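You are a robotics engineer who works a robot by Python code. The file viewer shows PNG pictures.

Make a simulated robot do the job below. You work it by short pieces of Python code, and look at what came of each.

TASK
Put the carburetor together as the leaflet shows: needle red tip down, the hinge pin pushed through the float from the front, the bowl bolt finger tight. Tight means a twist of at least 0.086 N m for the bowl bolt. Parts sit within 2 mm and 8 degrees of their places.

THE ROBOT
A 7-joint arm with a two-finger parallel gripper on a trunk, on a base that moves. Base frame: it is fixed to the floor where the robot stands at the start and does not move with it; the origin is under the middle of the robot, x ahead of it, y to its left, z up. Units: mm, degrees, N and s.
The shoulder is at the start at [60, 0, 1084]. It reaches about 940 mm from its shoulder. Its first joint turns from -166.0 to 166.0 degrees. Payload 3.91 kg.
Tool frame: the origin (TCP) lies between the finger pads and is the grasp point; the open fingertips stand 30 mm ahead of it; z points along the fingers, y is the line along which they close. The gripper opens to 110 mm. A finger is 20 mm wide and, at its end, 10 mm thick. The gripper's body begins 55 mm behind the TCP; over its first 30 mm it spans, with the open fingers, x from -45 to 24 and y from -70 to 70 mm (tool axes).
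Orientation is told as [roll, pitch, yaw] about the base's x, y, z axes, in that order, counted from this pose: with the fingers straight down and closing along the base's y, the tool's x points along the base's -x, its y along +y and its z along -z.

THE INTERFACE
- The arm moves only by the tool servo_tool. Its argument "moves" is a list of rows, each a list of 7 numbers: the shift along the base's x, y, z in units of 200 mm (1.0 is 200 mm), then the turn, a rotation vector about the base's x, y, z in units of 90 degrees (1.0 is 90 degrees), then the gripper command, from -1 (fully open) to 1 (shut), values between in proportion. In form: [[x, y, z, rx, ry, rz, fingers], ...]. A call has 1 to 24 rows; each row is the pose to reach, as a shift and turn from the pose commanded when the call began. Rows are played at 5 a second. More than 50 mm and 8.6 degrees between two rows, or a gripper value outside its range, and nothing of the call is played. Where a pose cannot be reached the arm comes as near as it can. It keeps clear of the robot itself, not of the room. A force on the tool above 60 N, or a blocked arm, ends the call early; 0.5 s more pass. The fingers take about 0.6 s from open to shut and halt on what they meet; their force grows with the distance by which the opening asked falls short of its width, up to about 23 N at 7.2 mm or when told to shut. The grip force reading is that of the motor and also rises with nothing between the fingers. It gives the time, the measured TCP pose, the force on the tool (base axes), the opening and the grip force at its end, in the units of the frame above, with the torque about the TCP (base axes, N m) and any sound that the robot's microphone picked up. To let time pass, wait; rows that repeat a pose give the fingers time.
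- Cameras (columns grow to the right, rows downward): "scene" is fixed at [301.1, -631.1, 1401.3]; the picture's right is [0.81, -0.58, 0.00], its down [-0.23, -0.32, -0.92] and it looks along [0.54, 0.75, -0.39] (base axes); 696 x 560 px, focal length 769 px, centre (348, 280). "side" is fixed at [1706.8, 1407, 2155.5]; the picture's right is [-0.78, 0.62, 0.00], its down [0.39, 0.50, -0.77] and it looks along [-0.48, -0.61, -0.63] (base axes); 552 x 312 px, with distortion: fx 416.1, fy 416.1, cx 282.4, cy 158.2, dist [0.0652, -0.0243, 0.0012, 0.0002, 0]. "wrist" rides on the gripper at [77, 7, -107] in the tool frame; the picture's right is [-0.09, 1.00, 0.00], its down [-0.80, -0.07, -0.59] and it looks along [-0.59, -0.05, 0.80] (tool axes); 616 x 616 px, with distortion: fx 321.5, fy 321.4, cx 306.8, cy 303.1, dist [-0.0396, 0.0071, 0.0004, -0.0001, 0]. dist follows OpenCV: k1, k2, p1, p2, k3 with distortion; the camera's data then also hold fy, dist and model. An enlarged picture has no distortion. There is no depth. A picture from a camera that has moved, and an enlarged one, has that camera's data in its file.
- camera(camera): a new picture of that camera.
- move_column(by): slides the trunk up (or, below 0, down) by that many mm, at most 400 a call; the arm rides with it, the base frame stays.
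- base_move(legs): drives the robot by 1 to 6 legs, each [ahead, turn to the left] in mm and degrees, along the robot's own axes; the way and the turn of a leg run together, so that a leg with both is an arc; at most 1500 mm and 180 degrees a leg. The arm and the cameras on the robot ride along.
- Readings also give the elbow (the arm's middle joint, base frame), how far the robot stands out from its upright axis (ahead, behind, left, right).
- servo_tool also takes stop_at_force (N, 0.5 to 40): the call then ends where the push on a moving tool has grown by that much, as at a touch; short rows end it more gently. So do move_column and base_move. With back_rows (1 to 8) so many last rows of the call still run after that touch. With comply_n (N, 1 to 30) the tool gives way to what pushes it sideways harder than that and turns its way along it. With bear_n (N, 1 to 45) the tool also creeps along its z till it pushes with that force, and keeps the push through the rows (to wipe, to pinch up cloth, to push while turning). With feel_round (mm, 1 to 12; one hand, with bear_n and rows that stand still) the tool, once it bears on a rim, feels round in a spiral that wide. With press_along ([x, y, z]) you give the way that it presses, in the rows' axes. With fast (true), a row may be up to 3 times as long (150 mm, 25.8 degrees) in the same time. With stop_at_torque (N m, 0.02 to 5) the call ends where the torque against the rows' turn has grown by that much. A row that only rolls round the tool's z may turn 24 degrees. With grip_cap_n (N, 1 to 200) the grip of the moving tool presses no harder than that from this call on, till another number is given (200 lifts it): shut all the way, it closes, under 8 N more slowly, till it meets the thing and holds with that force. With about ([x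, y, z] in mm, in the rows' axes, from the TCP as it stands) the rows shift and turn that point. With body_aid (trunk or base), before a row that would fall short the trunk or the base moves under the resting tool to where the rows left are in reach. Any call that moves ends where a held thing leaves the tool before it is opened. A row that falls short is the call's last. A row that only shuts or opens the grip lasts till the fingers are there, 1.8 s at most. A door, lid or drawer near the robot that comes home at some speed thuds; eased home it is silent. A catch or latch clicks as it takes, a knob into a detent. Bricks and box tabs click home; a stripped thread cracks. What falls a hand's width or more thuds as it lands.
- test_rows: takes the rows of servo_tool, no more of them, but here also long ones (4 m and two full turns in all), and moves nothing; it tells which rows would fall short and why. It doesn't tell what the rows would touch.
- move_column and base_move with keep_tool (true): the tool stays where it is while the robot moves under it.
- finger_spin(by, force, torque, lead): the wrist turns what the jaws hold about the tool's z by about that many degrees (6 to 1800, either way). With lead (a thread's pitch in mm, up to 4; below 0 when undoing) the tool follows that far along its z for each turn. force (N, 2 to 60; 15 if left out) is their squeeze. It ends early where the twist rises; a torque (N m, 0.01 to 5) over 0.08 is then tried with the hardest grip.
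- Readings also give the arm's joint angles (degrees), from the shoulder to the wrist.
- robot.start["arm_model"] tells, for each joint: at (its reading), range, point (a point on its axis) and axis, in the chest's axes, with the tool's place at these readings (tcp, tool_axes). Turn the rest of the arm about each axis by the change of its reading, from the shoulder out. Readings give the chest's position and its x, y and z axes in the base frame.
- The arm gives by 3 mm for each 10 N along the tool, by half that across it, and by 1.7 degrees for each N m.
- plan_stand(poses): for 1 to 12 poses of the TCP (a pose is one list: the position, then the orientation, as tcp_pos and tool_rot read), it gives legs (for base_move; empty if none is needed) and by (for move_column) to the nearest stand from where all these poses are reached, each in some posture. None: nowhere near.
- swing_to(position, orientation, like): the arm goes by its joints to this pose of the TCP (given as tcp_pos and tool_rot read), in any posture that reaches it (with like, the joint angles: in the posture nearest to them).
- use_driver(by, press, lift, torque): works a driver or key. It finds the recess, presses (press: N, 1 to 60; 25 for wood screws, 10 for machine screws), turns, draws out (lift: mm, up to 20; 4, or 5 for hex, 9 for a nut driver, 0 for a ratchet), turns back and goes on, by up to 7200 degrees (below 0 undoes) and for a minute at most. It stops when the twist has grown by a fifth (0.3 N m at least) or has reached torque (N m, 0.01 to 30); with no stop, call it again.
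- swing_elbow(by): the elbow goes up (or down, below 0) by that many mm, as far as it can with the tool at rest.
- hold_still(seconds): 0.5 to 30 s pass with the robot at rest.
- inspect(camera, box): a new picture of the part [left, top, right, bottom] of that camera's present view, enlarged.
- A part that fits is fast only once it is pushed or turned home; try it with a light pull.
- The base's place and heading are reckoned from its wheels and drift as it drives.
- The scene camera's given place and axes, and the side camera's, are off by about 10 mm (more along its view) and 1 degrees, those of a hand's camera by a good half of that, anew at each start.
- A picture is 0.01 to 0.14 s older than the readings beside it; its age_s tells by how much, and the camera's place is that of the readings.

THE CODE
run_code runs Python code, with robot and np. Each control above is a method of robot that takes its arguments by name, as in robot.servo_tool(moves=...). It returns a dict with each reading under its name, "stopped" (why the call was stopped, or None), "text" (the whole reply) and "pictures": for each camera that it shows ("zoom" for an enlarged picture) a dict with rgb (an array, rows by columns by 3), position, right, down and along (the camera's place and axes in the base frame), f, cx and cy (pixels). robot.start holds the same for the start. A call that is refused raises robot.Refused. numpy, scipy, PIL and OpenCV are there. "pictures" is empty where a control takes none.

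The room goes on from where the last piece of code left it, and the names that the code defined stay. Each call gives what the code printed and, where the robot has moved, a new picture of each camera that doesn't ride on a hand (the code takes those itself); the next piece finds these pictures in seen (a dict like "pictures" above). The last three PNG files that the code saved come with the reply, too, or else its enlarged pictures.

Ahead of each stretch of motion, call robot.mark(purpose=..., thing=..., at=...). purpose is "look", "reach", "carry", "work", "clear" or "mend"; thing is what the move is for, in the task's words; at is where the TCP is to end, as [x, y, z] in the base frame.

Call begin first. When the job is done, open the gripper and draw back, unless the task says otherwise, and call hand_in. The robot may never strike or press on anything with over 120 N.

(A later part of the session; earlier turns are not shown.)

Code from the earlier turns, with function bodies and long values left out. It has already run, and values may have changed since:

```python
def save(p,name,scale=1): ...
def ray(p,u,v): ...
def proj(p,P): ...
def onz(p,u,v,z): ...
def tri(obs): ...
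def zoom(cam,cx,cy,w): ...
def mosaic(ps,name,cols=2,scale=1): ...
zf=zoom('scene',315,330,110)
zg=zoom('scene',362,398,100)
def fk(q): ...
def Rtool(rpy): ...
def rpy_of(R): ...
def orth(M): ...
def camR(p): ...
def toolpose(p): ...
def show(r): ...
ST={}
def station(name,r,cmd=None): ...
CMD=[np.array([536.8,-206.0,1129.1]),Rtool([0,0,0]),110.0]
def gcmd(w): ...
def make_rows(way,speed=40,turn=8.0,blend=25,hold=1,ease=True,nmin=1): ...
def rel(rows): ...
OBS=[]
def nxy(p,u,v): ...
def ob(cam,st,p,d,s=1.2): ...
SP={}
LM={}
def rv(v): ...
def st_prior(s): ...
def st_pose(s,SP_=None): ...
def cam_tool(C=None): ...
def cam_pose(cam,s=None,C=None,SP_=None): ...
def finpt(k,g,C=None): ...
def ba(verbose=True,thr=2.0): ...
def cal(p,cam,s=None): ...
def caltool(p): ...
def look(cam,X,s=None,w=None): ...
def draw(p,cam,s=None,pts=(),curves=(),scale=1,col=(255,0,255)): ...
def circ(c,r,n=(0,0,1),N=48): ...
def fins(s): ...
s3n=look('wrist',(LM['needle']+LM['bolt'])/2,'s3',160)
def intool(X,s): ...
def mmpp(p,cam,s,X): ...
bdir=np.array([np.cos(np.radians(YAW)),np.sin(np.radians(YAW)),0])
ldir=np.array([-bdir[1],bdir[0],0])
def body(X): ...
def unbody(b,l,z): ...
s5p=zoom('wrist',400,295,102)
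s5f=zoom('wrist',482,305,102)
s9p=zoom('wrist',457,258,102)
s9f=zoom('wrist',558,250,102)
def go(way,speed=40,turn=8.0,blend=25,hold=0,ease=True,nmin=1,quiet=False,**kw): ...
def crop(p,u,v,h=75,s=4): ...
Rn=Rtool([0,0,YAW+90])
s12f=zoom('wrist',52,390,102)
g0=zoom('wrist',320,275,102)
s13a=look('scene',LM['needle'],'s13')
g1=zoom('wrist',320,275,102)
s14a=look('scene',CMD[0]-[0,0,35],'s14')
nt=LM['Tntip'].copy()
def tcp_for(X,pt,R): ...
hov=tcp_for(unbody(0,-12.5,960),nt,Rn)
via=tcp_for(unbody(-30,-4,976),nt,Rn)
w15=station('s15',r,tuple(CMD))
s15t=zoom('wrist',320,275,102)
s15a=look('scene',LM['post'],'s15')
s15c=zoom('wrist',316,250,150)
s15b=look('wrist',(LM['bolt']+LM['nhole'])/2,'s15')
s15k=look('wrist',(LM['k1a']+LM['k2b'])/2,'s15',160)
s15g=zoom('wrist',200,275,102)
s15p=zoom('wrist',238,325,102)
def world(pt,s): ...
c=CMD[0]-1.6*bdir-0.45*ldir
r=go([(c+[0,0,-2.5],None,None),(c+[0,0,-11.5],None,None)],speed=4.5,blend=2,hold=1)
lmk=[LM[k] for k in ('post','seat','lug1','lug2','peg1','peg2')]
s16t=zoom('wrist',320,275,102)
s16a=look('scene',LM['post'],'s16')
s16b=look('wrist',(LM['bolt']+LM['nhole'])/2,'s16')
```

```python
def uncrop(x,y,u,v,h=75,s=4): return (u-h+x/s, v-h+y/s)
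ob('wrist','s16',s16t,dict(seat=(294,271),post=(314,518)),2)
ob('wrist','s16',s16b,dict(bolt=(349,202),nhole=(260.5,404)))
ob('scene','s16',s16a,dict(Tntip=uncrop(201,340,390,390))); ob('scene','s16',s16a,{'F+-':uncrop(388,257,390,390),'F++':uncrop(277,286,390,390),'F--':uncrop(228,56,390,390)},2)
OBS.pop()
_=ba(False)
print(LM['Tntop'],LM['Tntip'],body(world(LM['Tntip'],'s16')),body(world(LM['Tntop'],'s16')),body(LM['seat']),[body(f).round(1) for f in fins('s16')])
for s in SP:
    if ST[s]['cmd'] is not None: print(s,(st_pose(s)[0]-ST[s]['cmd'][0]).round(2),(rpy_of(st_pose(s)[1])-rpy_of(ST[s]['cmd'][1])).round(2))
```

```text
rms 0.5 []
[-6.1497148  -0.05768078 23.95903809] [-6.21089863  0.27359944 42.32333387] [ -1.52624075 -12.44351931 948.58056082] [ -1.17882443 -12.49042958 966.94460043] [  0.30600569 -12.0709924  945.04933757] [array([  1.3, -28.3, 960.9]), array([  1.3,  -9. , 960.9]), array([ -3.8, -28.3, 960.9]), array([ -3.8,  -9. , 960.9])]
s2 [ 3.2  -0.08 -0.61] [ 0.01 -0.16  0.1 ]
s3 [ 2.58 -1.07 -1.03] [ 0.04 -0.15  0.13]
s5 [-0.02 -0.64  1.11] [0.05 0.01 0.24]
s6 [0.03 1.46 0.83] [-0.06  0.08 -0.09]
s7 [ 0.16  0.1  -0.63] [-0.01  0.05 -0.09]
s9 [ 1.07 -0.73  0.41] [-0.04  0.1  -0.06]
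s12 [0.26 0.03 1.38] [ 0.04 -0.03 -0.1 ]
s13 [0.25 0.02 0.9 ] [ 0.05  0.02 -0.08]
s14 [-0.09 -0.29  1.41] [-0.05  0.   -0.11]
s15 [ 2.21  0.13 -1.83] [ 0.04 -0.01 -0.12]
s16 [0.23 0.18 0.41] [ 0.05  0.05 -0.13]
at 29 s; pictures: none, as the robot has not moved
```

```python
c=CMD[0]+1.65*bdir+0.38*ldir
r=go([(c+[0,0,-1.2],None,None),(c+[0,0,-6.5],None,None)],speed=1.8,blend=1,stop_at_force=3)
w17=station('s17',r,tuple(CMD))
s17t=zoom('wrist',320,275,102); s17a=look('scene',LM['post'],'s17'); s17b=look('wrist',(LM['bolt']+LM['nhole'])/2,'s17')
mosaic([draw(s17t,'wrist','s17',lmk),crop(draw(s17a,'scene','s17',fins('s17')),390,390),draw(s17b,'wrist','s17',[LM['bolt'],LM['nhole']])],'m.png',3)
```

```text
{'stopped': None, 'clock': 30.4, 'tcp_pos': [697.4, -19.2, 983.7], 'tool_rot': [0.1, 0.0, 78.5], 'contact_force': [0.1, -0.4, 0.0], 'torque': [-0.02, 0.01, -0.01], 'grip_width': 3.7, 'finger_force': 9.7, 'joint angles': [22.6, 25.5, 24.7, 112.6, -14.8, 45.0, -67.8]}
  > joints allow a turn about the tool's z of: [310.0, -150.0]
s17 read [697.4, -19.2, 983.7] [0.1, 0.0, 78.5] | cam [697.78 -18.54 985.  ] [-0.01  0.08 78.5 ] | g 3.7 | cmd (array([697.01, -18.03, 983.99]), array([ 0. ,  0. , 78.6]))
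at 30 s; pictures: scene, side, m.png
```

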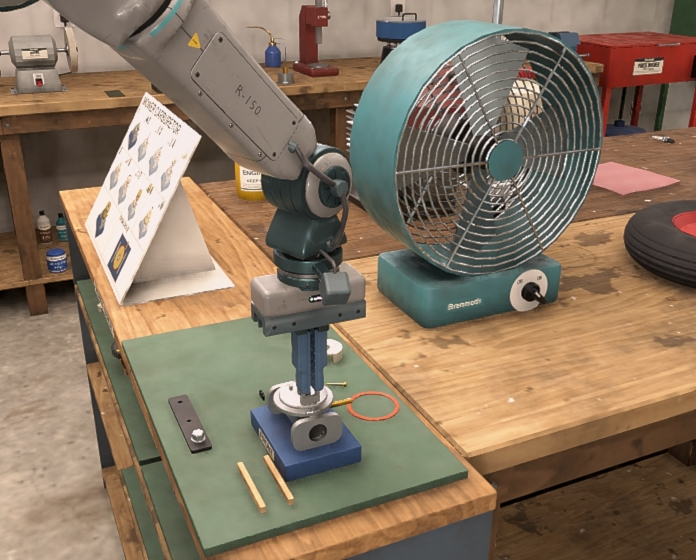

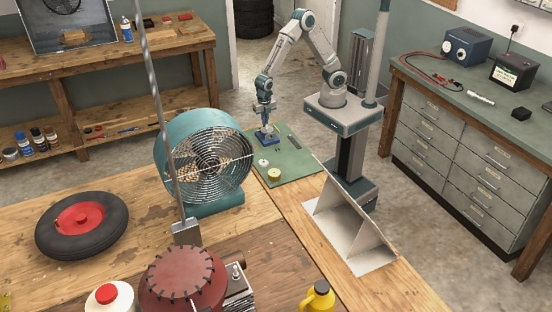

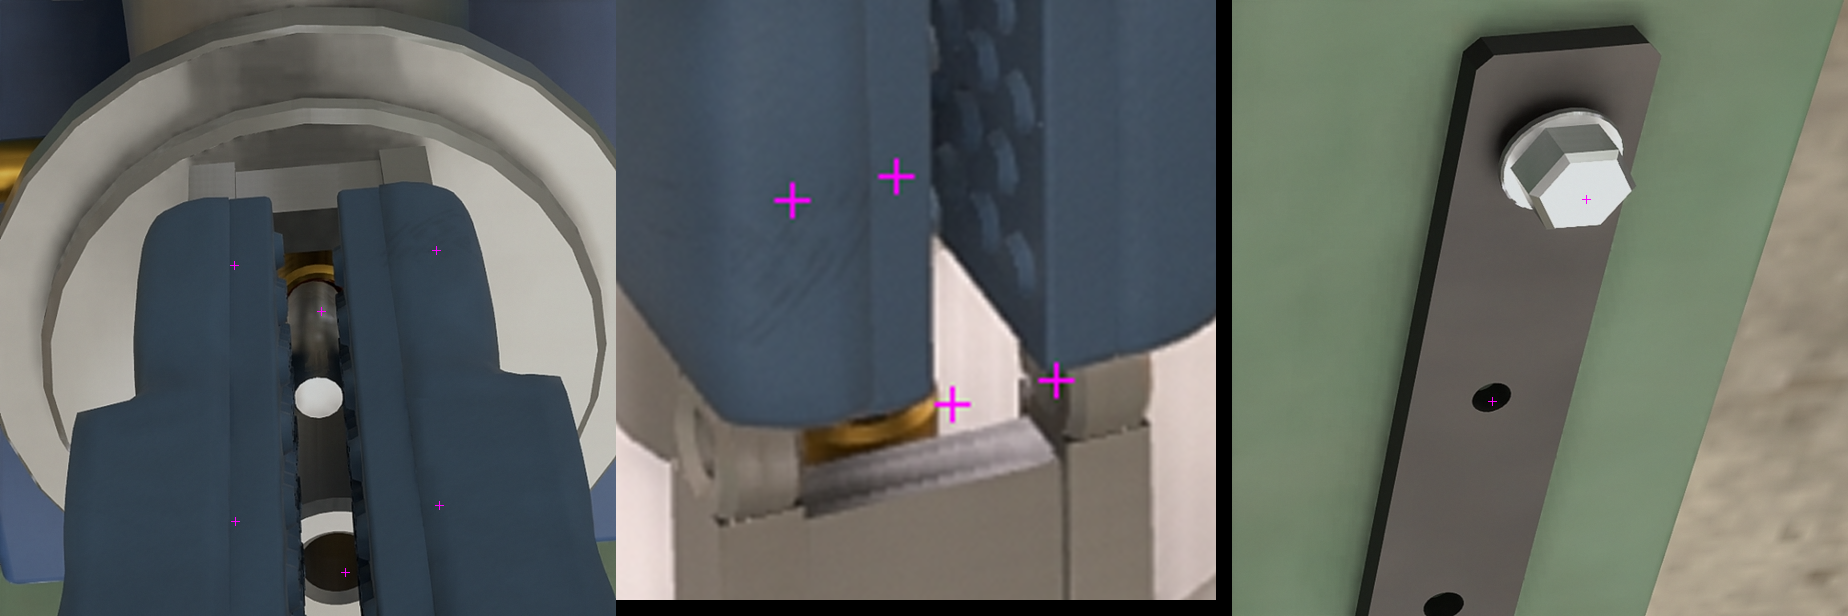

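```python
ob('wrist','s17',s17t,dict(post=(339,567)),2)
ob('wrist','s17',s17b,dict(bolt=(353,194),nhole=(259.5,397.5)))
ob('scene','s17',s17a,{'F+-':uncrop(432,371,390,390),'F++':uncrop(320,397,390,390)},2)
_=ba(False)
print(body(world(LM['Tntip'],'s17')),body(world(LM['Tntop'],'s17')),body(LM['seat']),[body(f).round(1) for f in fins('s17')], st_pose('s17')[0]-CMD[0])
mosaic([crop(draw(s17t,'wrist','s17',curves=[circ(LM['seat'],3.9),circ(LM['seat'],3.1)]),315,300)],'m.png',1)
```

```text
rms 0.49 []
[  0.35407442 -12.58046807 942.11940918] [  0.69319442 -12.65351376 960.5104984 ] [  0.30191128 -12.09311321 944.99248331] [array([  3.2, -28.5, 954.5]), array([  3.2,  -9.2, 954.5]), array([ -2. , -28.4, 954.5]), array([ -1.9,  -9.2, 954.5])] [ 0.40975185 -0.44501505  0.48861484]
at 30 s; pictures: m.png
```

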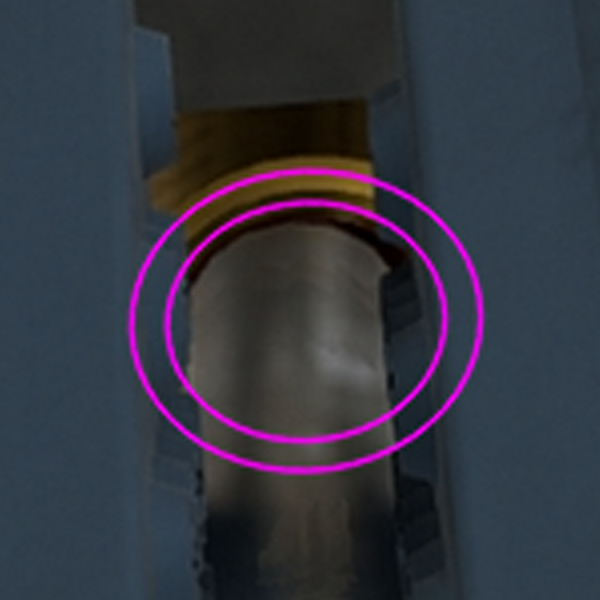

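```python
r=go([(CMD[0]+0.3*ldir-0.1*bdir+[0,0,-0.7],None,None)],quiet=True)
robot.mark(purpose='clear',thing='needle',at=(CMD[0]+[0,0,25]).round(1).tolist())
r=go([(CMD[0],None,18)])
a=zoom('wrist',320,275,102); b=look('scene',LM['post'],'s17')
mosaic([a,b],'m.png')
```

```text
{'stopped': None, 'clock': 31.6, 'tcp_pos': [697.4, -18.5, 982.6], 'tool_rot': [0.1, 0.0, 78.5], 'contact_force': [0.3, -0.2, 0.1], 'torque': [-0.02, -0.02, 0.01], 'grip_width': 18.0, 'finger_force': 0.1, 'joint angles': [22.5, 25.6, 24.7, 112.7, -14.8, 44.9, -67.7]}
  > mean force: [-0.14, -0.21, 0.28]
  > joints allow a turn about the tool's z of: [310.0, -150.0]
at 32 s; pictures: scene, side, m.png
```

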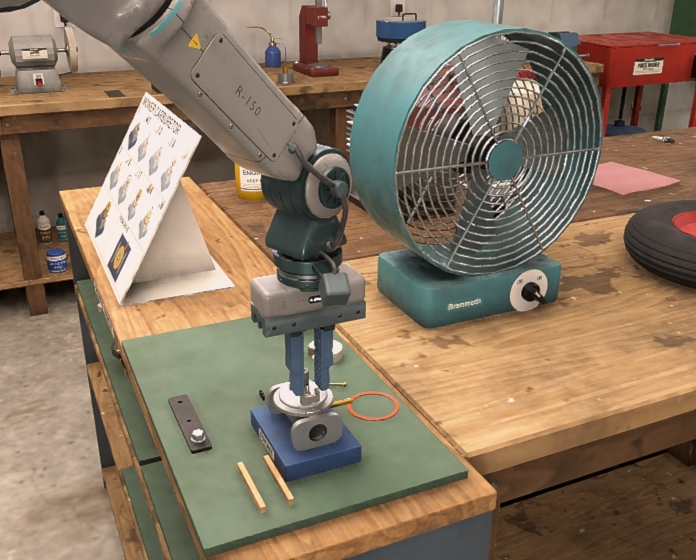

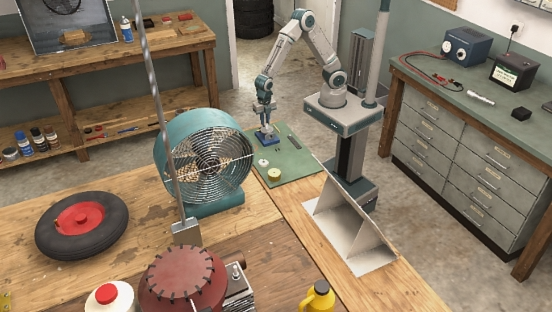

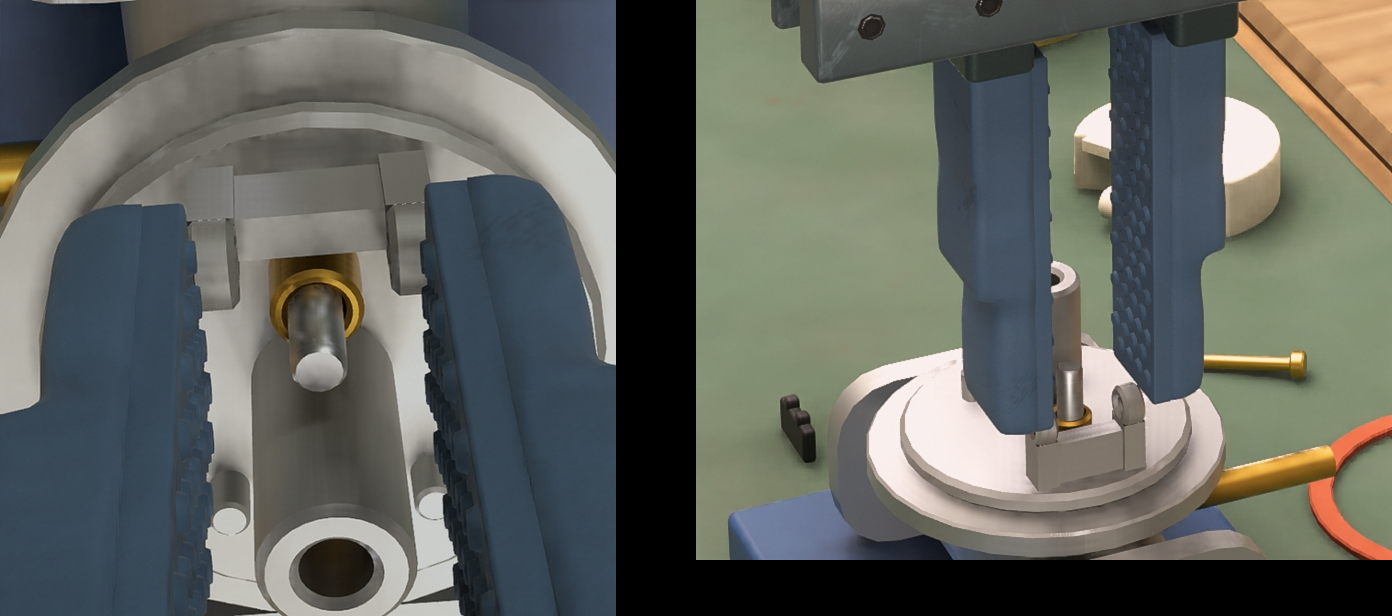

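```python
w18=station('s18',r,tuple(CMD)); s18t=a; s18a=b
ob('wrist','s18',s18t,dict(seat=(316.5,311),post=(336,568),peg2=(229,521),nseat=(320,372)),1.5)
ob('scene','s18',s18a,{'F+-':(457,402),'F++':(357,428),'F--':(417,353)},2); ob('scene',None,s18a,dict(nseat=(374,366)))
_=ba(False); print(body(LM['nseat']))
def enh(im,lo=100,hi=255):
    return np.clip((im.astype(float)-lo)/(hi-lo)*255,0,255).astype(np.uint8)
mosaic([enh(crop(s5f,300,310,200,2),40,240),enh(crop(s9f,300,310,200,2),40,240),enh(crop(s12f,300,300,200,2),40,245),enh(crop(zf,410,410,400/3,3),60,255)],'m.png')
```

```text
s18 read [697.4, -18.5, 982.6] [0.1, 0.0, 78.5] | cam [697.13 -18.82 983.24] [ 0.05 -0.03 78.48] | g 18.0 | cmd (array([696.97, -17.71, 983.29]), array([ 0. ,  0. , 78.6]))
rms 0.51 []
[  0.20541113 -12.01019193 954.95368189]
at 32 s; pictures: m.png
```

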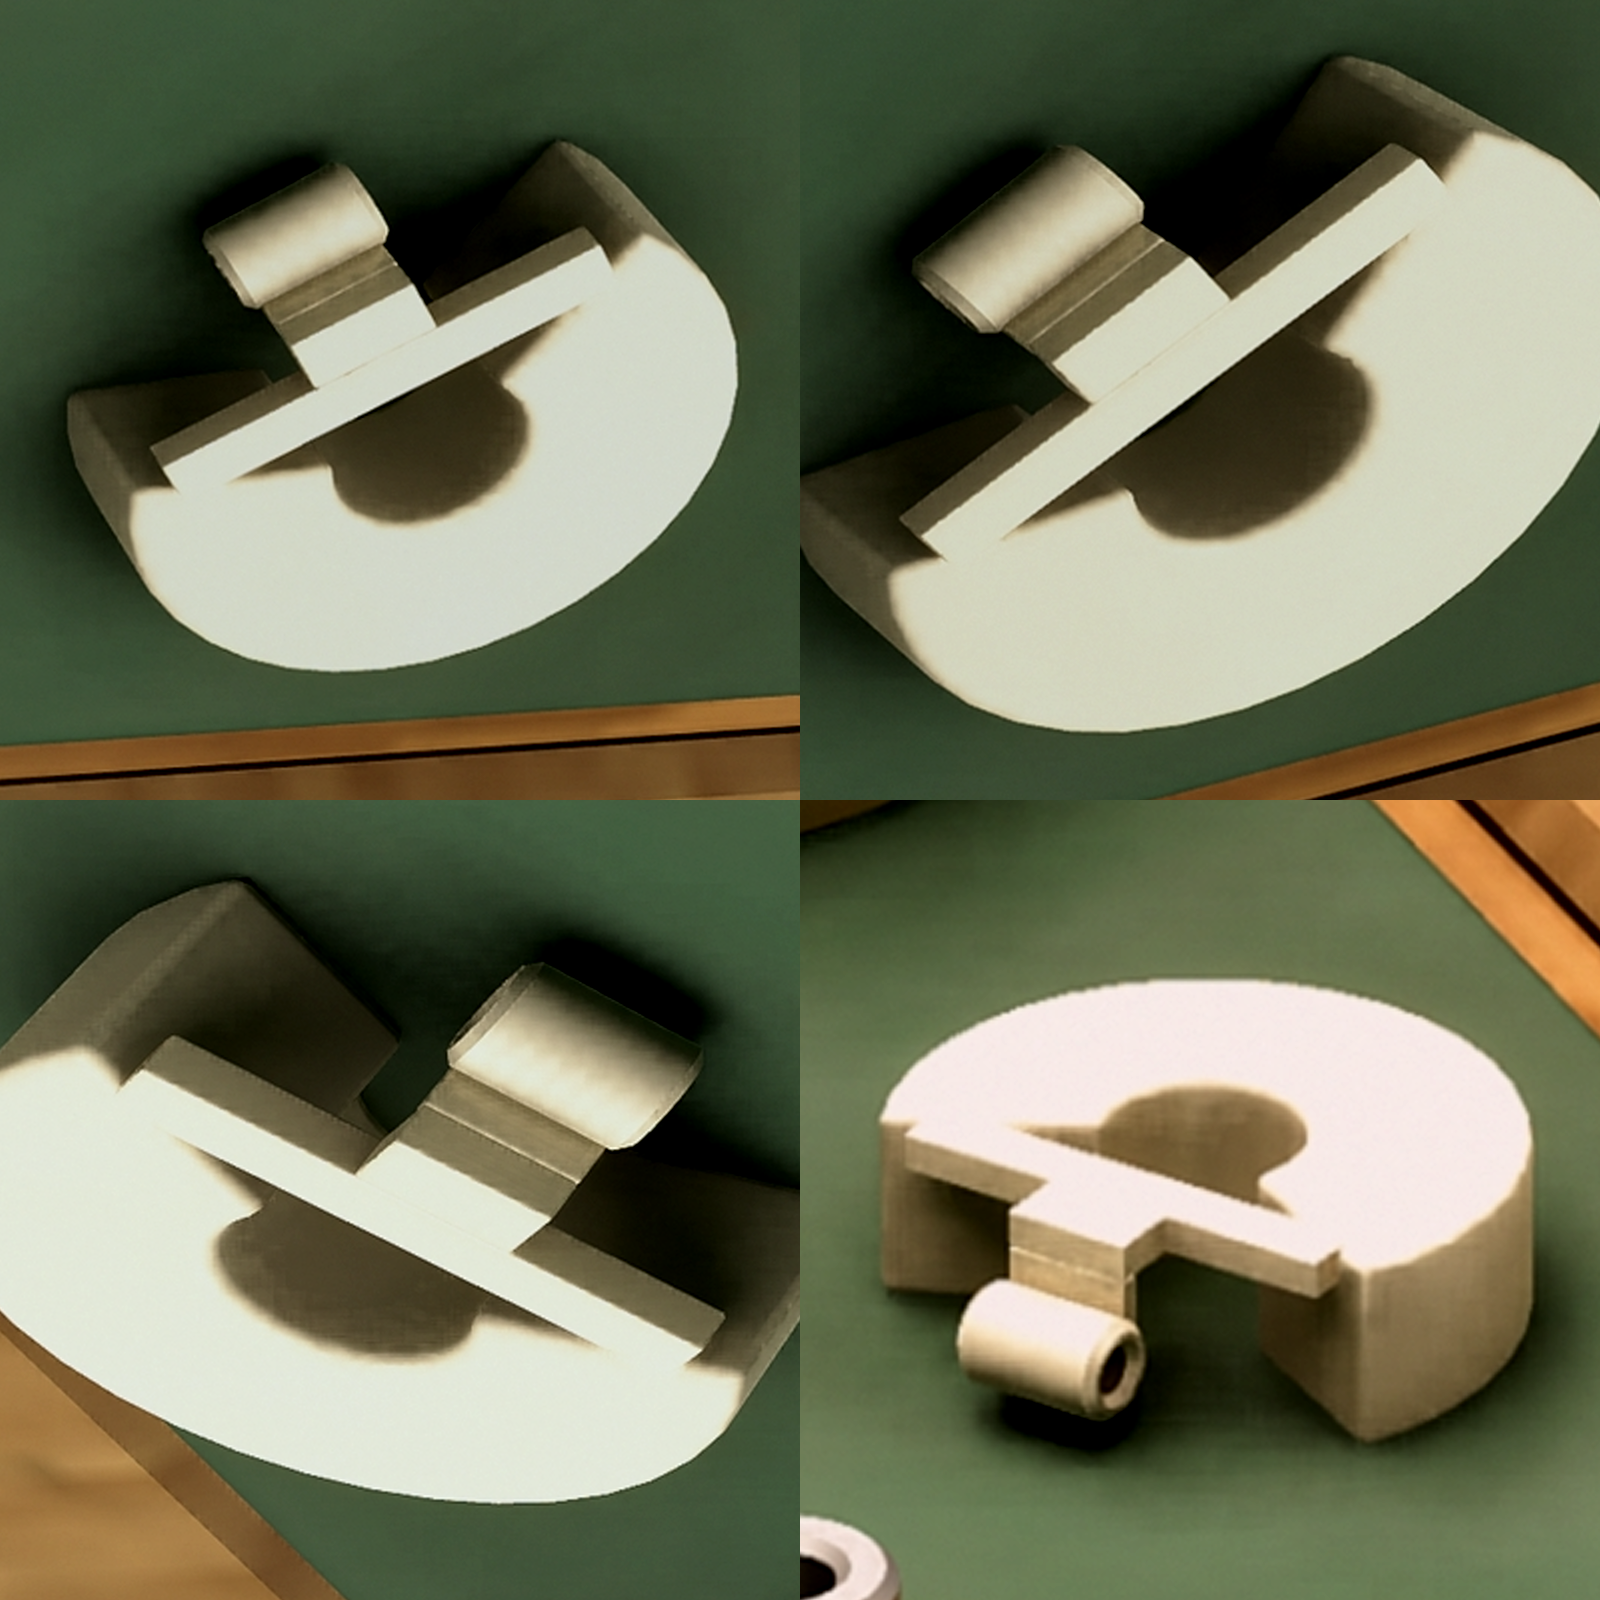

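```python
def U(d,*a): return {k:uncrop(x,y,*a) for k,(x,y) in d.items()}
ob('wrist','s5',s5f,U(dict(fA=(150,447),fB=(582,226),tabA=(291,346),tabB=(411,284)),300,310,200,2))
ob('wrist','s9',s9f,U(dict(fA=(100,518),fB=(596,143),tabA=(254,366),tabB=(391,255)),300,310,200,2))
ob('wrist','s12',s12f,U(dict(fA=(173,235),fB=(725,514),tabA=(393,338),tabB=(549,416)),300,300,200,2))
ob('scene',None,zf,U(dict(fA=(517,497),fB=(107,367),tabA=(325,447),tabB=(211,413)),410,410,400/3,3))
ob('wrist','s5',s5p,dict(ptip=(369,238)),2); ob('wrist','s9',s9p,dict(ptip=(355,225)),2); ob('wrist','s15',s15p,dict(ptip=(403,370),pend=(249,321)),2); ob('scene',None,zg,dict(ptip=(101,183)),2)
_=ba()
ax=LM['fA']-LM['fB']; print(np.linalg.norm(ax),ax); ax[2]=0; ax/=np.linalg.norm(ax); fl=np.array([-ax[1],ax[0],0]); print('float l heading',np.degrees(np.arctan2(fl[1],fl[0])))
ztop=(LM['tabA'][2]+LM['tabB'][2])/2
def fitcirc(pts):
    pts=np.array(pts)[:,:2]; A=np.c_[2*pts,np.ones(len(pts))]; s=np.linalg.lstsq(A,(pts**2).sum(1),rcond=None)[0]; r=np.sqrt(s[2]+s[0]**2+s[1]**2)
    return s[:2],r,np.abs(np.linalg.norm(pts-s[:2],axis=1)-r).max()
pts=[onz(cal(s5f,'wrist','s5'),*uncrop(x,y,300,310,200,2),ztop-.4) for x,y in [(165,612),(250,662),(350,672),(480,643),(600,578),(700,478),(737,375),(715,290)]]
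pts+=[onz(cal(s12f,'wrist','s12'),*uncrop(x,y,300,300,200,2),ztop-.4) for x,y in [(165,621),(330,681),(510,703),(650,682)]]
print(fitcirc(pts)); fc=np.r_[fitcirc(pts)[0],ztop]
for k in ('fA','fB','tabA','tabB'): d=LM[k]-fc; print(k,round(d@ax,2),round(d@fl,2),round(d[2],2))
```

```text
rms 0.49 []
scene [ 1.6   7.15 -5.03 -0.44 -0.21 -0.52] [1.11 1.22 1.12 0.07 0.06 0.08]
side [ 6.02  0.23  0.85 -0.14  0.12  0.06] [7.77 5.85 9.26 0.22 0.25 0.15]
wrist [ 6.45 -6.25 -1.48  0.    0.04  0.13] [0.25 0.19 0.32 0.05 0.07 0.07]
fin [ 9.64  0.74 30.  ] [0.06 0.06 0.2 ]
s1 [ 0.05 -0.02 -0.02  0.06 -0.05 -0.03] [ 537.23 -205.7  1128.89] [-0.04 -0.09  0.02]
s12 [-0.01 -0.25 -0.5  -0.01  0.    0.02] [607.99 104.12 925.21] [ 0.04 -0.03 78.52]
s13 [-0.02 -0.44 -0.15 -0.01 -0.    0.  ] [607.99 104.2  913.43] [ 0.05  0.02 78.52]
s14 [-0.65  0.15 -0.03  0.01  0.02  0.01] [607.64 103.91 943.97] [-0.05  0.   78.49]
s15 [-0.03 -0.1  -0.29  0.01 -0.01  0.  ] [ 699.19  -17.96 1000.21] [ 0.03 -0.01 78.47]
s16 [-0.36  0.13 -0.34 -0.03 -0.01  0.03] [695.58 -18.02 990.88] [ 0.06  0.05 78.48]
s17 [-0.17  0.31  0.11  0.03  0.   -0.05] [697.42 -18.56 984.46] [ 0.06  0.01 78.45]
s18 [-0.    0.33  0.7  -0.01 -0.01  0.01] [697.26 -18.33 983.62] [ 0.06 -0.   78.5 ]
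s2 [ 0.4   0.39 -0.09  0.02 -0.01 -0.02] [ 615.18  -10.11 1059.35] [ 0.03 -0.17 -6.89]
s3 [ 0.08 -0.07  0.25 -0.    0.   -0.02] [618.1  151.73 929.87] [  0.05  -0.15 -11.27]
s5 [ 0.05 -0.41  0.49 -0.01 -0.01  0.01] [ 687.6    24.43 1022.71] [  0.06   0.01 -11.16]
s6 [ 0.39  0.23  0.15  0.   -0.01  0.  ] [658.92  73.44 928.26] [ -0.06   0.08 -26.49]
s7 [ 0.   -0.41  0.13 -0.   -0.   -0.  ] [659.09  70.64 910.02] [ -0.01   0.05 -26.49]
s9 [ 0.26  0.14 -0.38 -0.03  0.08  0.04] [ 698.69    0.85 1008.65] [ -0.1    0.13 -26.45]
Tntip [-6.24  0.26 42.39] [0.26 0.1  0.38]
Tntop [-6.17 -0.06 23.99] [0.62 0.11 0.9 ]
bolt [600.32  66.16 888.49] [0.2  0.22 0.35]
bowl [854.88 263.29 905.41] [0.86 0.94 0.76]
fA [831.02 132.67 883.21] [0.61 0.48 0.61]
fB [817.89 166.24 883.04] [0.62 0.57 0.65]
k1a [601.91 -76.99 878.56] [0.31 0.3  0.56]
k1b [617.79   1.27 878.86] [0.28 0.29 0.61]
k2a [631.3  -83.04 878.62] [0.32 0.31 0.59]
k2b [647.29  -4.61 878.66] [0.31 0.3  0.64]
lug1 [686.94 -17.77 949.63] [0.22 0.21 0.36]
lug2 [703.73 -21.22 949.51] [0.26 0.22 0.37]
needle [609.25 110.26 889.38] [0.22 0.25 0.38]
nhole [609.24 110.12 876.62] [0.22 0.28 0.41]
nseat [698.37 -11.81 955.04] [0.25 0.39 0.5 ]
peg1 [693.33  13.63 943.24] [0.21 0.2  0.34]
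peg2 [712.79   9.77 943.51] [0.26 0.26 0.42]
pend [781.11  30.38 930.74] [409.37 538.57 736.45]
post [700.54   0.03 966.95] [0.2  0.2  0.32]
ptip [794.03  90.08 872.39] [0.47 0.4  0.64]
seat [698.36 -11.84 945.02] [0.2  0.2  0.32]
tabA [821.32 142.75 885.82] [0.6  0.49 0.61]
tabB [817.46 151.94 885.79] [0.6  0.52 0.62]
tube [617.94 154.13 892.56] [0.28 0.29 0.42]
tube2 [662.9   70.04 892.27] [0.24 0.23 0.43]
36.04688630540505 [ 13.13367816 -33.56865485   0.17297912]
float l heading 21.367835882364
(array([836.10159363, 154.01100821]), np.float64(24.162581305223327), np.float64(0.646005722250667))
fA 18.02 -12.51 -2.59
fB -18.02 -12.51 -2.76
tabA 5.11 -17.87 0.01
tabB -4.87 -18.11 -0.01
at 32 s; pictures: none, as the robot has not moved
```

```python
OBS[:]=[o for o in OBS if o[2]!='pend']
Rf=Rtool([0,0,21.6])
tg=np.array([fc[0],fc[1],904.3])
robot.mark(purpose='reach',thing='float',at=tg.round(1).tolist())
r=go([(CMD[0]+[0,-1,34],None,24),([tg[0]-12,tg[1]-16,975],Rtool([0,0,27]),62),(tg+[0,0,18],Rf,None)],speed=32,blend=16,hold=1)
w19=station('s19',r,tuple(CMD))
fk=[LM[k] for k in ('fA','fB','tabA','tabB')]
s19t=look('wrist',fc-[0,0,5],'s19',130); s19a=look('scene',fc,'s19'); s19p=look('wrist',LM['ptip']+[9,-9,0],'s19'); s19b=look('wrist',LM['bowl'],'s19',160)
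mosaic([draw(s19t,'wrist','s19',fk+[fc],[circ(fc,24.1)]),draw(s19a,'scene','s19',fins('s19')),draw(s19p,'wrist','s19',[LM['ptip']]),draw(s19b,'wrist','s19',[LM['bowl']])],'m.png')
print(proj(cal(s19a,'scene'),fins('s19')).round(1))
```

```text
{'stopped': None, 'clock': 34.3, 'tcp_pos': [834.8, 155.6, 921.9], 'tool_rot': [-0.1, 0.1, 21.4], 'contact_force': [-0.3, 0.1, 0.3], 'torque': [-0.01, 0.01, 0.02], 'grip_width': 62.9, 'finger_force': 0.1, 'joint angles': [-8.4, 49.1, 10.1, 77.9, -9.7, 53.8, -0.6]}
  > joints allow a turn about the tool's z of: [210.0, -200.0]
s19 read [834.8, 155.6, 921.9] [-0.1, 0.1, 21.4] | cam [835.68 153.65 922.98] [-0.15 -0.12 21.53] | g 62.9 | cmd (array([836.1 , 154.01, 922.3 ]), array([ 0. ,  0. , 21.6]))
[[438.1 307.2]
 [483.6 273.3]
 [207.5 235. ]
 [254.8 203.1]]
at 34 s; pictures: scene, side, m.png
```

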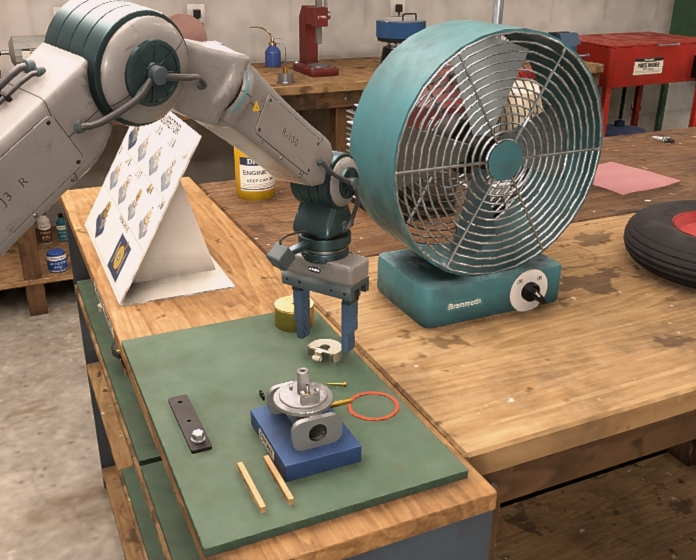

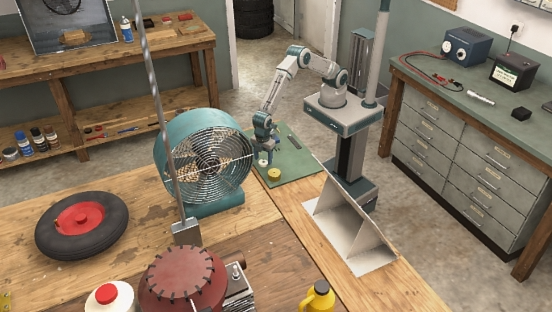

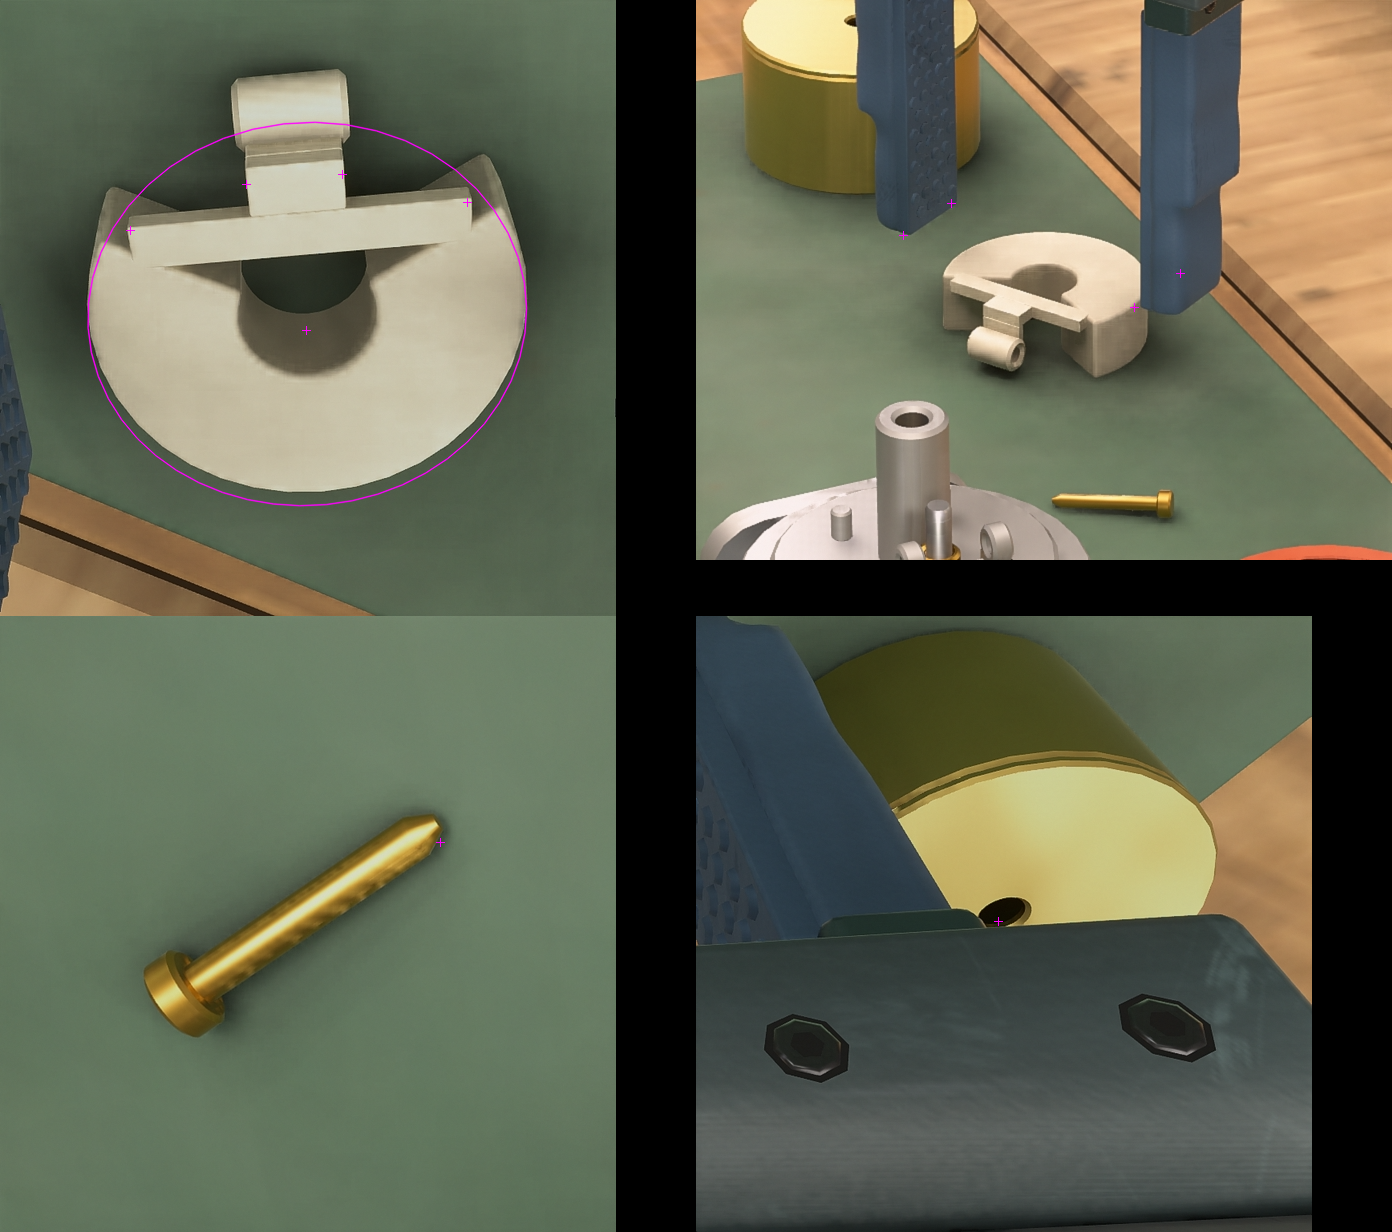

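```python
ob('wrist','s19',s19t,dict(fA=(130,216),fB=(469,187),tabA=(246,169),tabB=(343,160)))
ob('wrist','s19',s19p,dict(ptip=(440,211)),2); ob('wrist','s19',s19b,dict(bowl=(308,299)),2)
ob('scene','s19',s19a,{'F++':(210,236),'F-+':(258,203)},2)
_=ba(False,1.6)
ax=LM['fA']-LM['fB']; print(ax); ax[2]=0; ax/=np.linalg.norm(ax); fl=np.array([-ax[1],ax[0],0]); print('float l heading',np.degrees(np.arctan2(fl[1],fl[0])))
ztop=(LM['tabA'][2]+LM['tabB'][2])/2
pts=[onz(cal(s19t,'wrist','s19'),x,y,ztop-.5) for x,y in [(90,320),(108,385),(165,450),(240,484),(305,492),(400,471),(480,411),(519,340),(526,290)]]
print(fitcirc(pts)); fc=np.r_[fitcirc(pts)[0],ztop]
pts=[onz(cal(s19t,'wrist','s19'),x,y,ztop-.5) for x,y in [(237,320),(252,355),(305,377),(358,356),(378,310)]]
print(fitcirc(pts))
for k in ('fA','fB','tabA','tabB'): d=LM[k]-fc; print(k,round(d@ax,2),round(d@fl,2),round(d[2],2))
print(fc,intool(fc,'s19'),st_pose('s19')[0]-CMD[0],rpy_of(st_pose('s19')[1]),LM['ptip'],LM['bowl'])
X,e=tri([(cal(s19t,'wrist','s19'),233,115),(cal(zf,'scene'),*uncrop(317,571,410,410,400/3,3))]); d=X-fc; print('barrel end',d@ax,d@fl,d[2],e)
```

```text
rms 0.49 [(('scene', None, 'lug1'), [-1.7, 0.8]), (('scene', 's14', 'Tntip'), [1.6, 0.5])]
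[ 13.20159112 -33.3925383    0.08929099]
float l heading 21.571143868824286
(array([835.29123037, 153.42550481]), np.float64(23.842945180120196), np.float64(0.16220783446455656))
(array([835.31740319, 153.57638937]), np.float64(7.730731230965148), np.float64(0.07303413657449198))
fA 17.8 -12.61 -2.58
fB -18.11 -12.61 -2.67
tabA 4.91 -17.98 0.06
tabB -5.05 -18.04 -0.06
[835.29123037 153.42550481 886.39500382] [ 1.16061061 -0.73659803 36.12945883] [-0.04223864  0.59848509  0.22304757] [-0.13357287 -0.01986951 21.46312921] [793.76816829  89.97817052 872.5444789 ] [854.17448064 262.95631236 905.76625   ]
barrel end 6.022607381675782 -20.499718423492716 -8.523053616038169 [0.09, 0.09]
at 34 s; pictures: none, as the robot has not moved
```

```python
tg=np.array([fc[0]-0.1,fc[1]-0.2,904.8])
r=go([(tg+[0,0,12],Rtool([0,0,21.7]),None),(tg,None,56)],speed=9,blend=3)
r=go([(CMD[0],None,0)],grip_cap_n=10)
w20=station('s20',r,tuple(CMD))
g0=zoom('wrist',318,268,150); s20a=look('scene',fc,'s20'); s20p=look('wrist',LM['ptip']+[9,-9,0],'s20')
mosaic([draw(g0,'wrist','s20',[LM[k] for k in ('fA','fB','tabA','tabB')]),draw(s20a,'scene','s20',fins('s20'))],'m.png')
```

```text
{'stopped': None, 'clock': 35.1, 'tcp_pos': [835.4, 154.2, 905.3], 'tool_rot': [-0.1, 0.0, 21.4], 'contact_force': [0.9, -1.0, -1.3], 'torque': [-0.04, 0.0, 0.02], 'grip_width': 55.9, 'finger_force': 0.0, 'joint angles': [-8.4, 50.4, 9.9, 78.5, -9.9, 51.8, -0.5]}
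  > joints allow a turn about the tool's z of: [210.0, -200.0]
{'stopped': None, 'clock': 36.1, 'tcp_pos': [835.3, 154.2, 905.2], 'tool_rot': [-0.1, 0.0, 21.4], 'contact_force': [0.8, -0.5, 0.3], 'torque': [0.02, -0.02, 0.0], 'grip_width': 47.6, 'finger_force': 8.2, 'joint angles': [-8.4, 50.4, 9.9, 78.5, -9.9, 51.8, -0.5]}
  > mean force: [0.12, 0.01, 0.26]
  > joints allow a turn about the tool's z of: [210.0, -200.0]
s20 read [835.3, 154.2, 905.2] [-0.1, 0.0, 21.4] | cam [834.56 153.98 905.15] [-0.16 -0.1  21.51] | g 47.6 | cmd (array([835.19, 153.23, 904.8 ]), array([ 0. ,  0. , 21.7]))
at 36 s; pictures: scene, side, m.png
```

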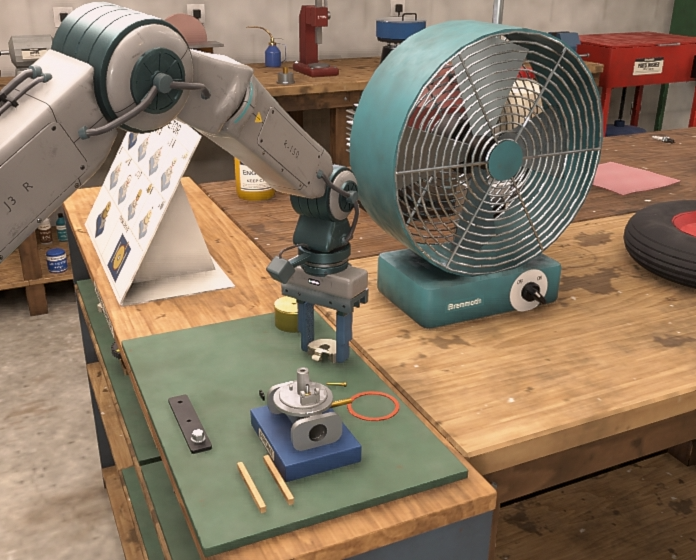

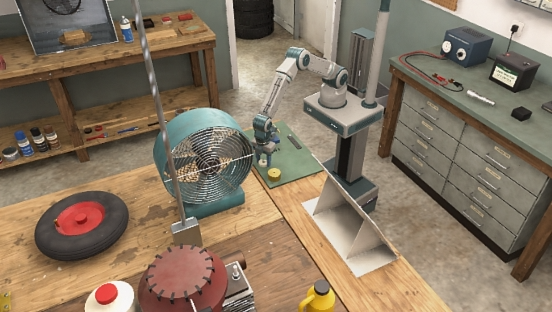

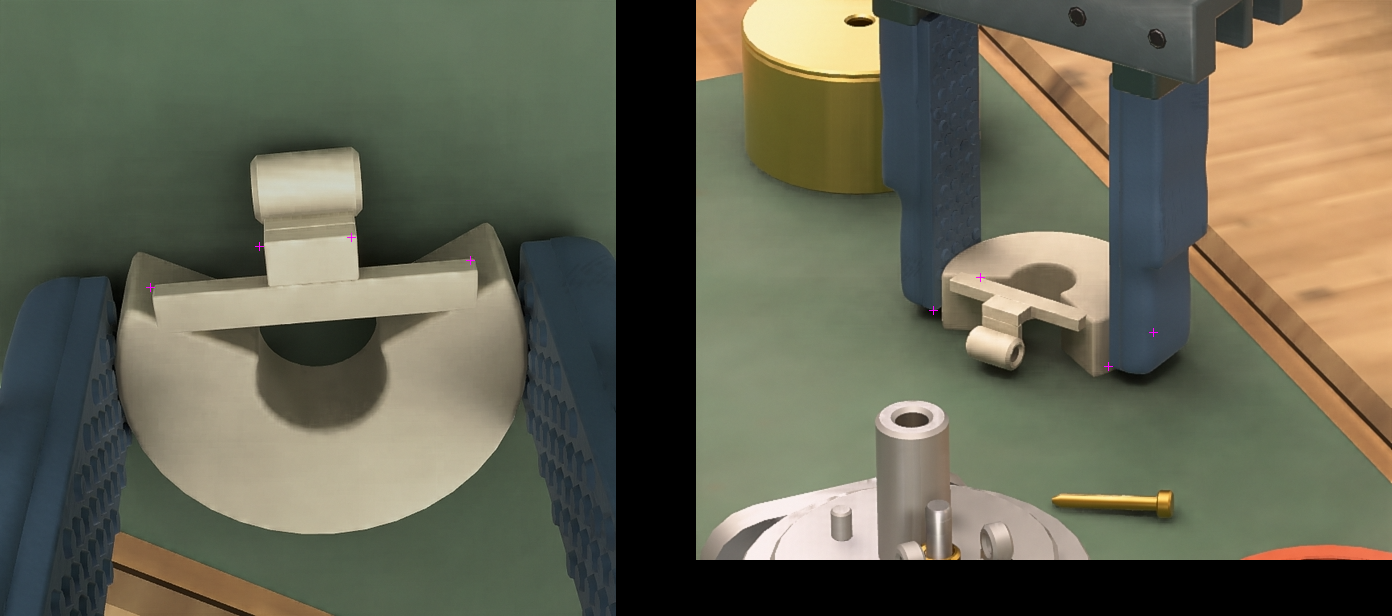

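```python
hov=np.r_[LM['post'][:2],1003.5]
robot.mark(purpose='carry',thing='float',at=[700.5,0,976])
r=go([(CMD[0]+[-10,-12,55],Rtool([0,0,28]),None),(hov+[26,30,12],Rtool([0,0,74]),None),(hov+[0,0,3],Rn,None),(hov,None,None)],speed=26,blend=25,hold=2)
w21=station('s21',r,tuple(CMD))
lmk=[LM[k] for k in ('post','seat','lug1','lug2','nseat')]
g1=zoom('wrist',318,268,150); s21t=zoom('wrist',318,260,102); s21a=look('scene',LM['post'],'s21'); s21b=look('wrist',(LM['bolt']+LM['nhole'])/2,'s21'); s21k=look('wrist',(LM['k1a']+LM['k2b'])/2,'s21',160)
mosaic([draw(s21t,'wrist','s21',lmk),draw(s21a,'scene','s21',fins('s21')),draw(s21b,'wrist','s21',[LM['bolt'],LM['nhole']]),g1],'m.png')
```

```text
{'stopped': None, 'clock': 39.0, 'tcp_pos': [699.0, -1.0, 1004.8], 'tool_rot': [0.1, 0.1, 78.3], 'contact_force': [-0.9, 0.5, -0.3], 'torque': [0.02, 0.01, -0.02], 'grip_width': 47.2, 'finger_force': 8.4, 'joint angles': [22.0, 24.1, 26.9, 111.2, -14.4, 48.0, -65.6]}
  > mean force: [0.19, 0.19, -0.03]
  > joints allow a turn about the tool's z of: [300.0, -150.0]
s21 read [699.0, -1.0, 1004.8] [0.1, 0.1, 78.3] | cam [ 700.57   -1.   1004.78] [ 0.01  0.01 78.27] | g 47.2 | cmd (array([ 700.41,    0.09, 1003.5 ]), array([ 0. ,  0. , 78.6]))
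at 39 s; pictures: scene, side, m.png
```

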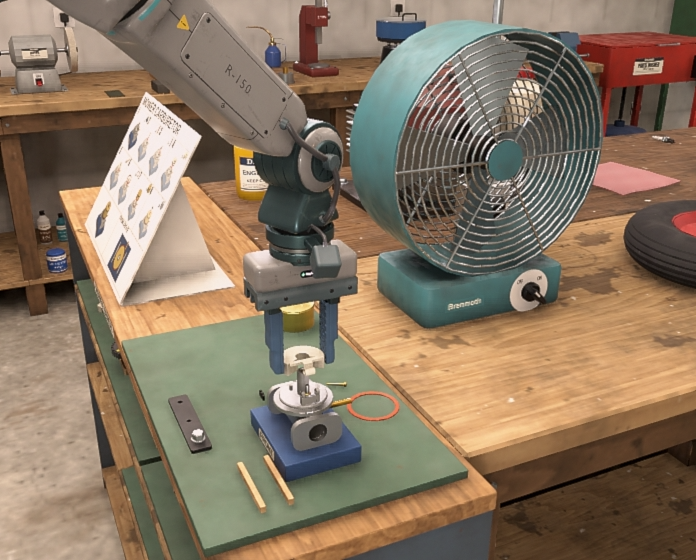

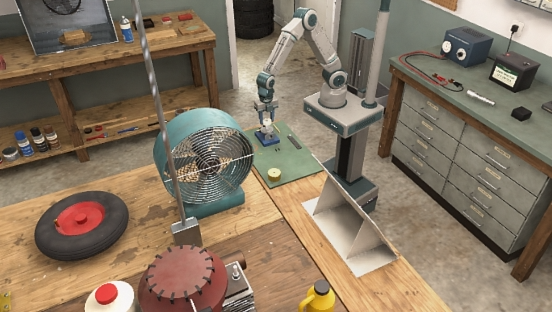

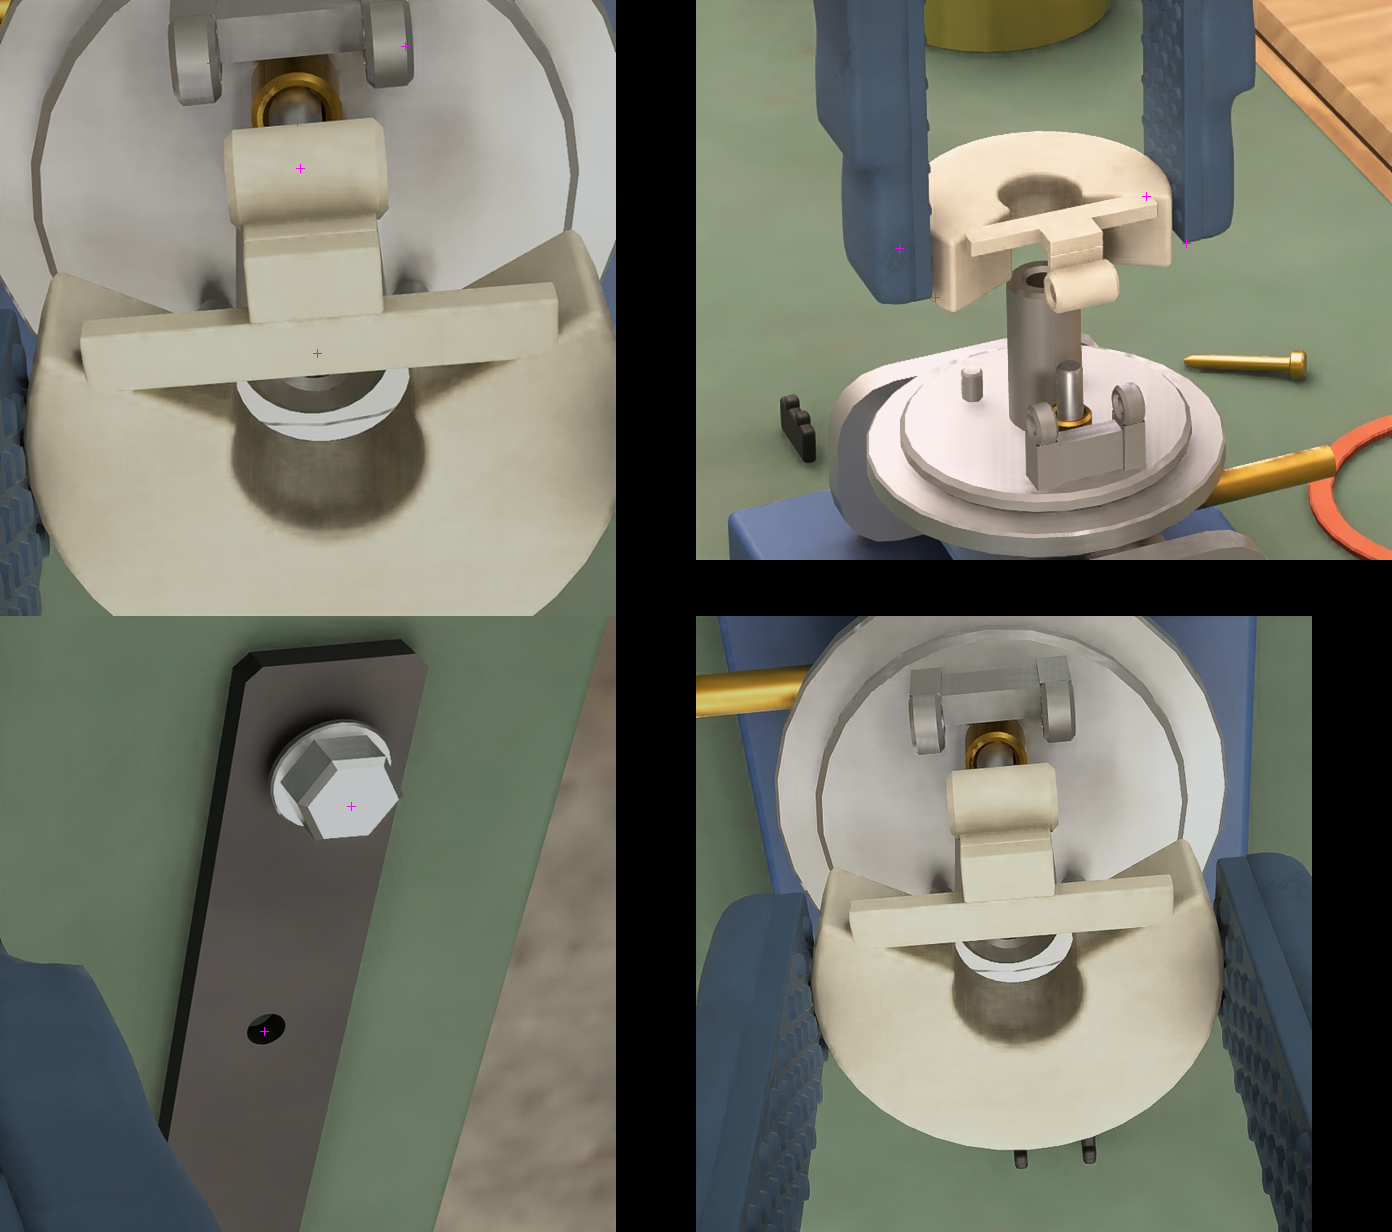

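```python
mosaic([crop(s21a,365,255,140,4)],'m.png',1)
```

```text
at 39 s; pictures: m.png
```

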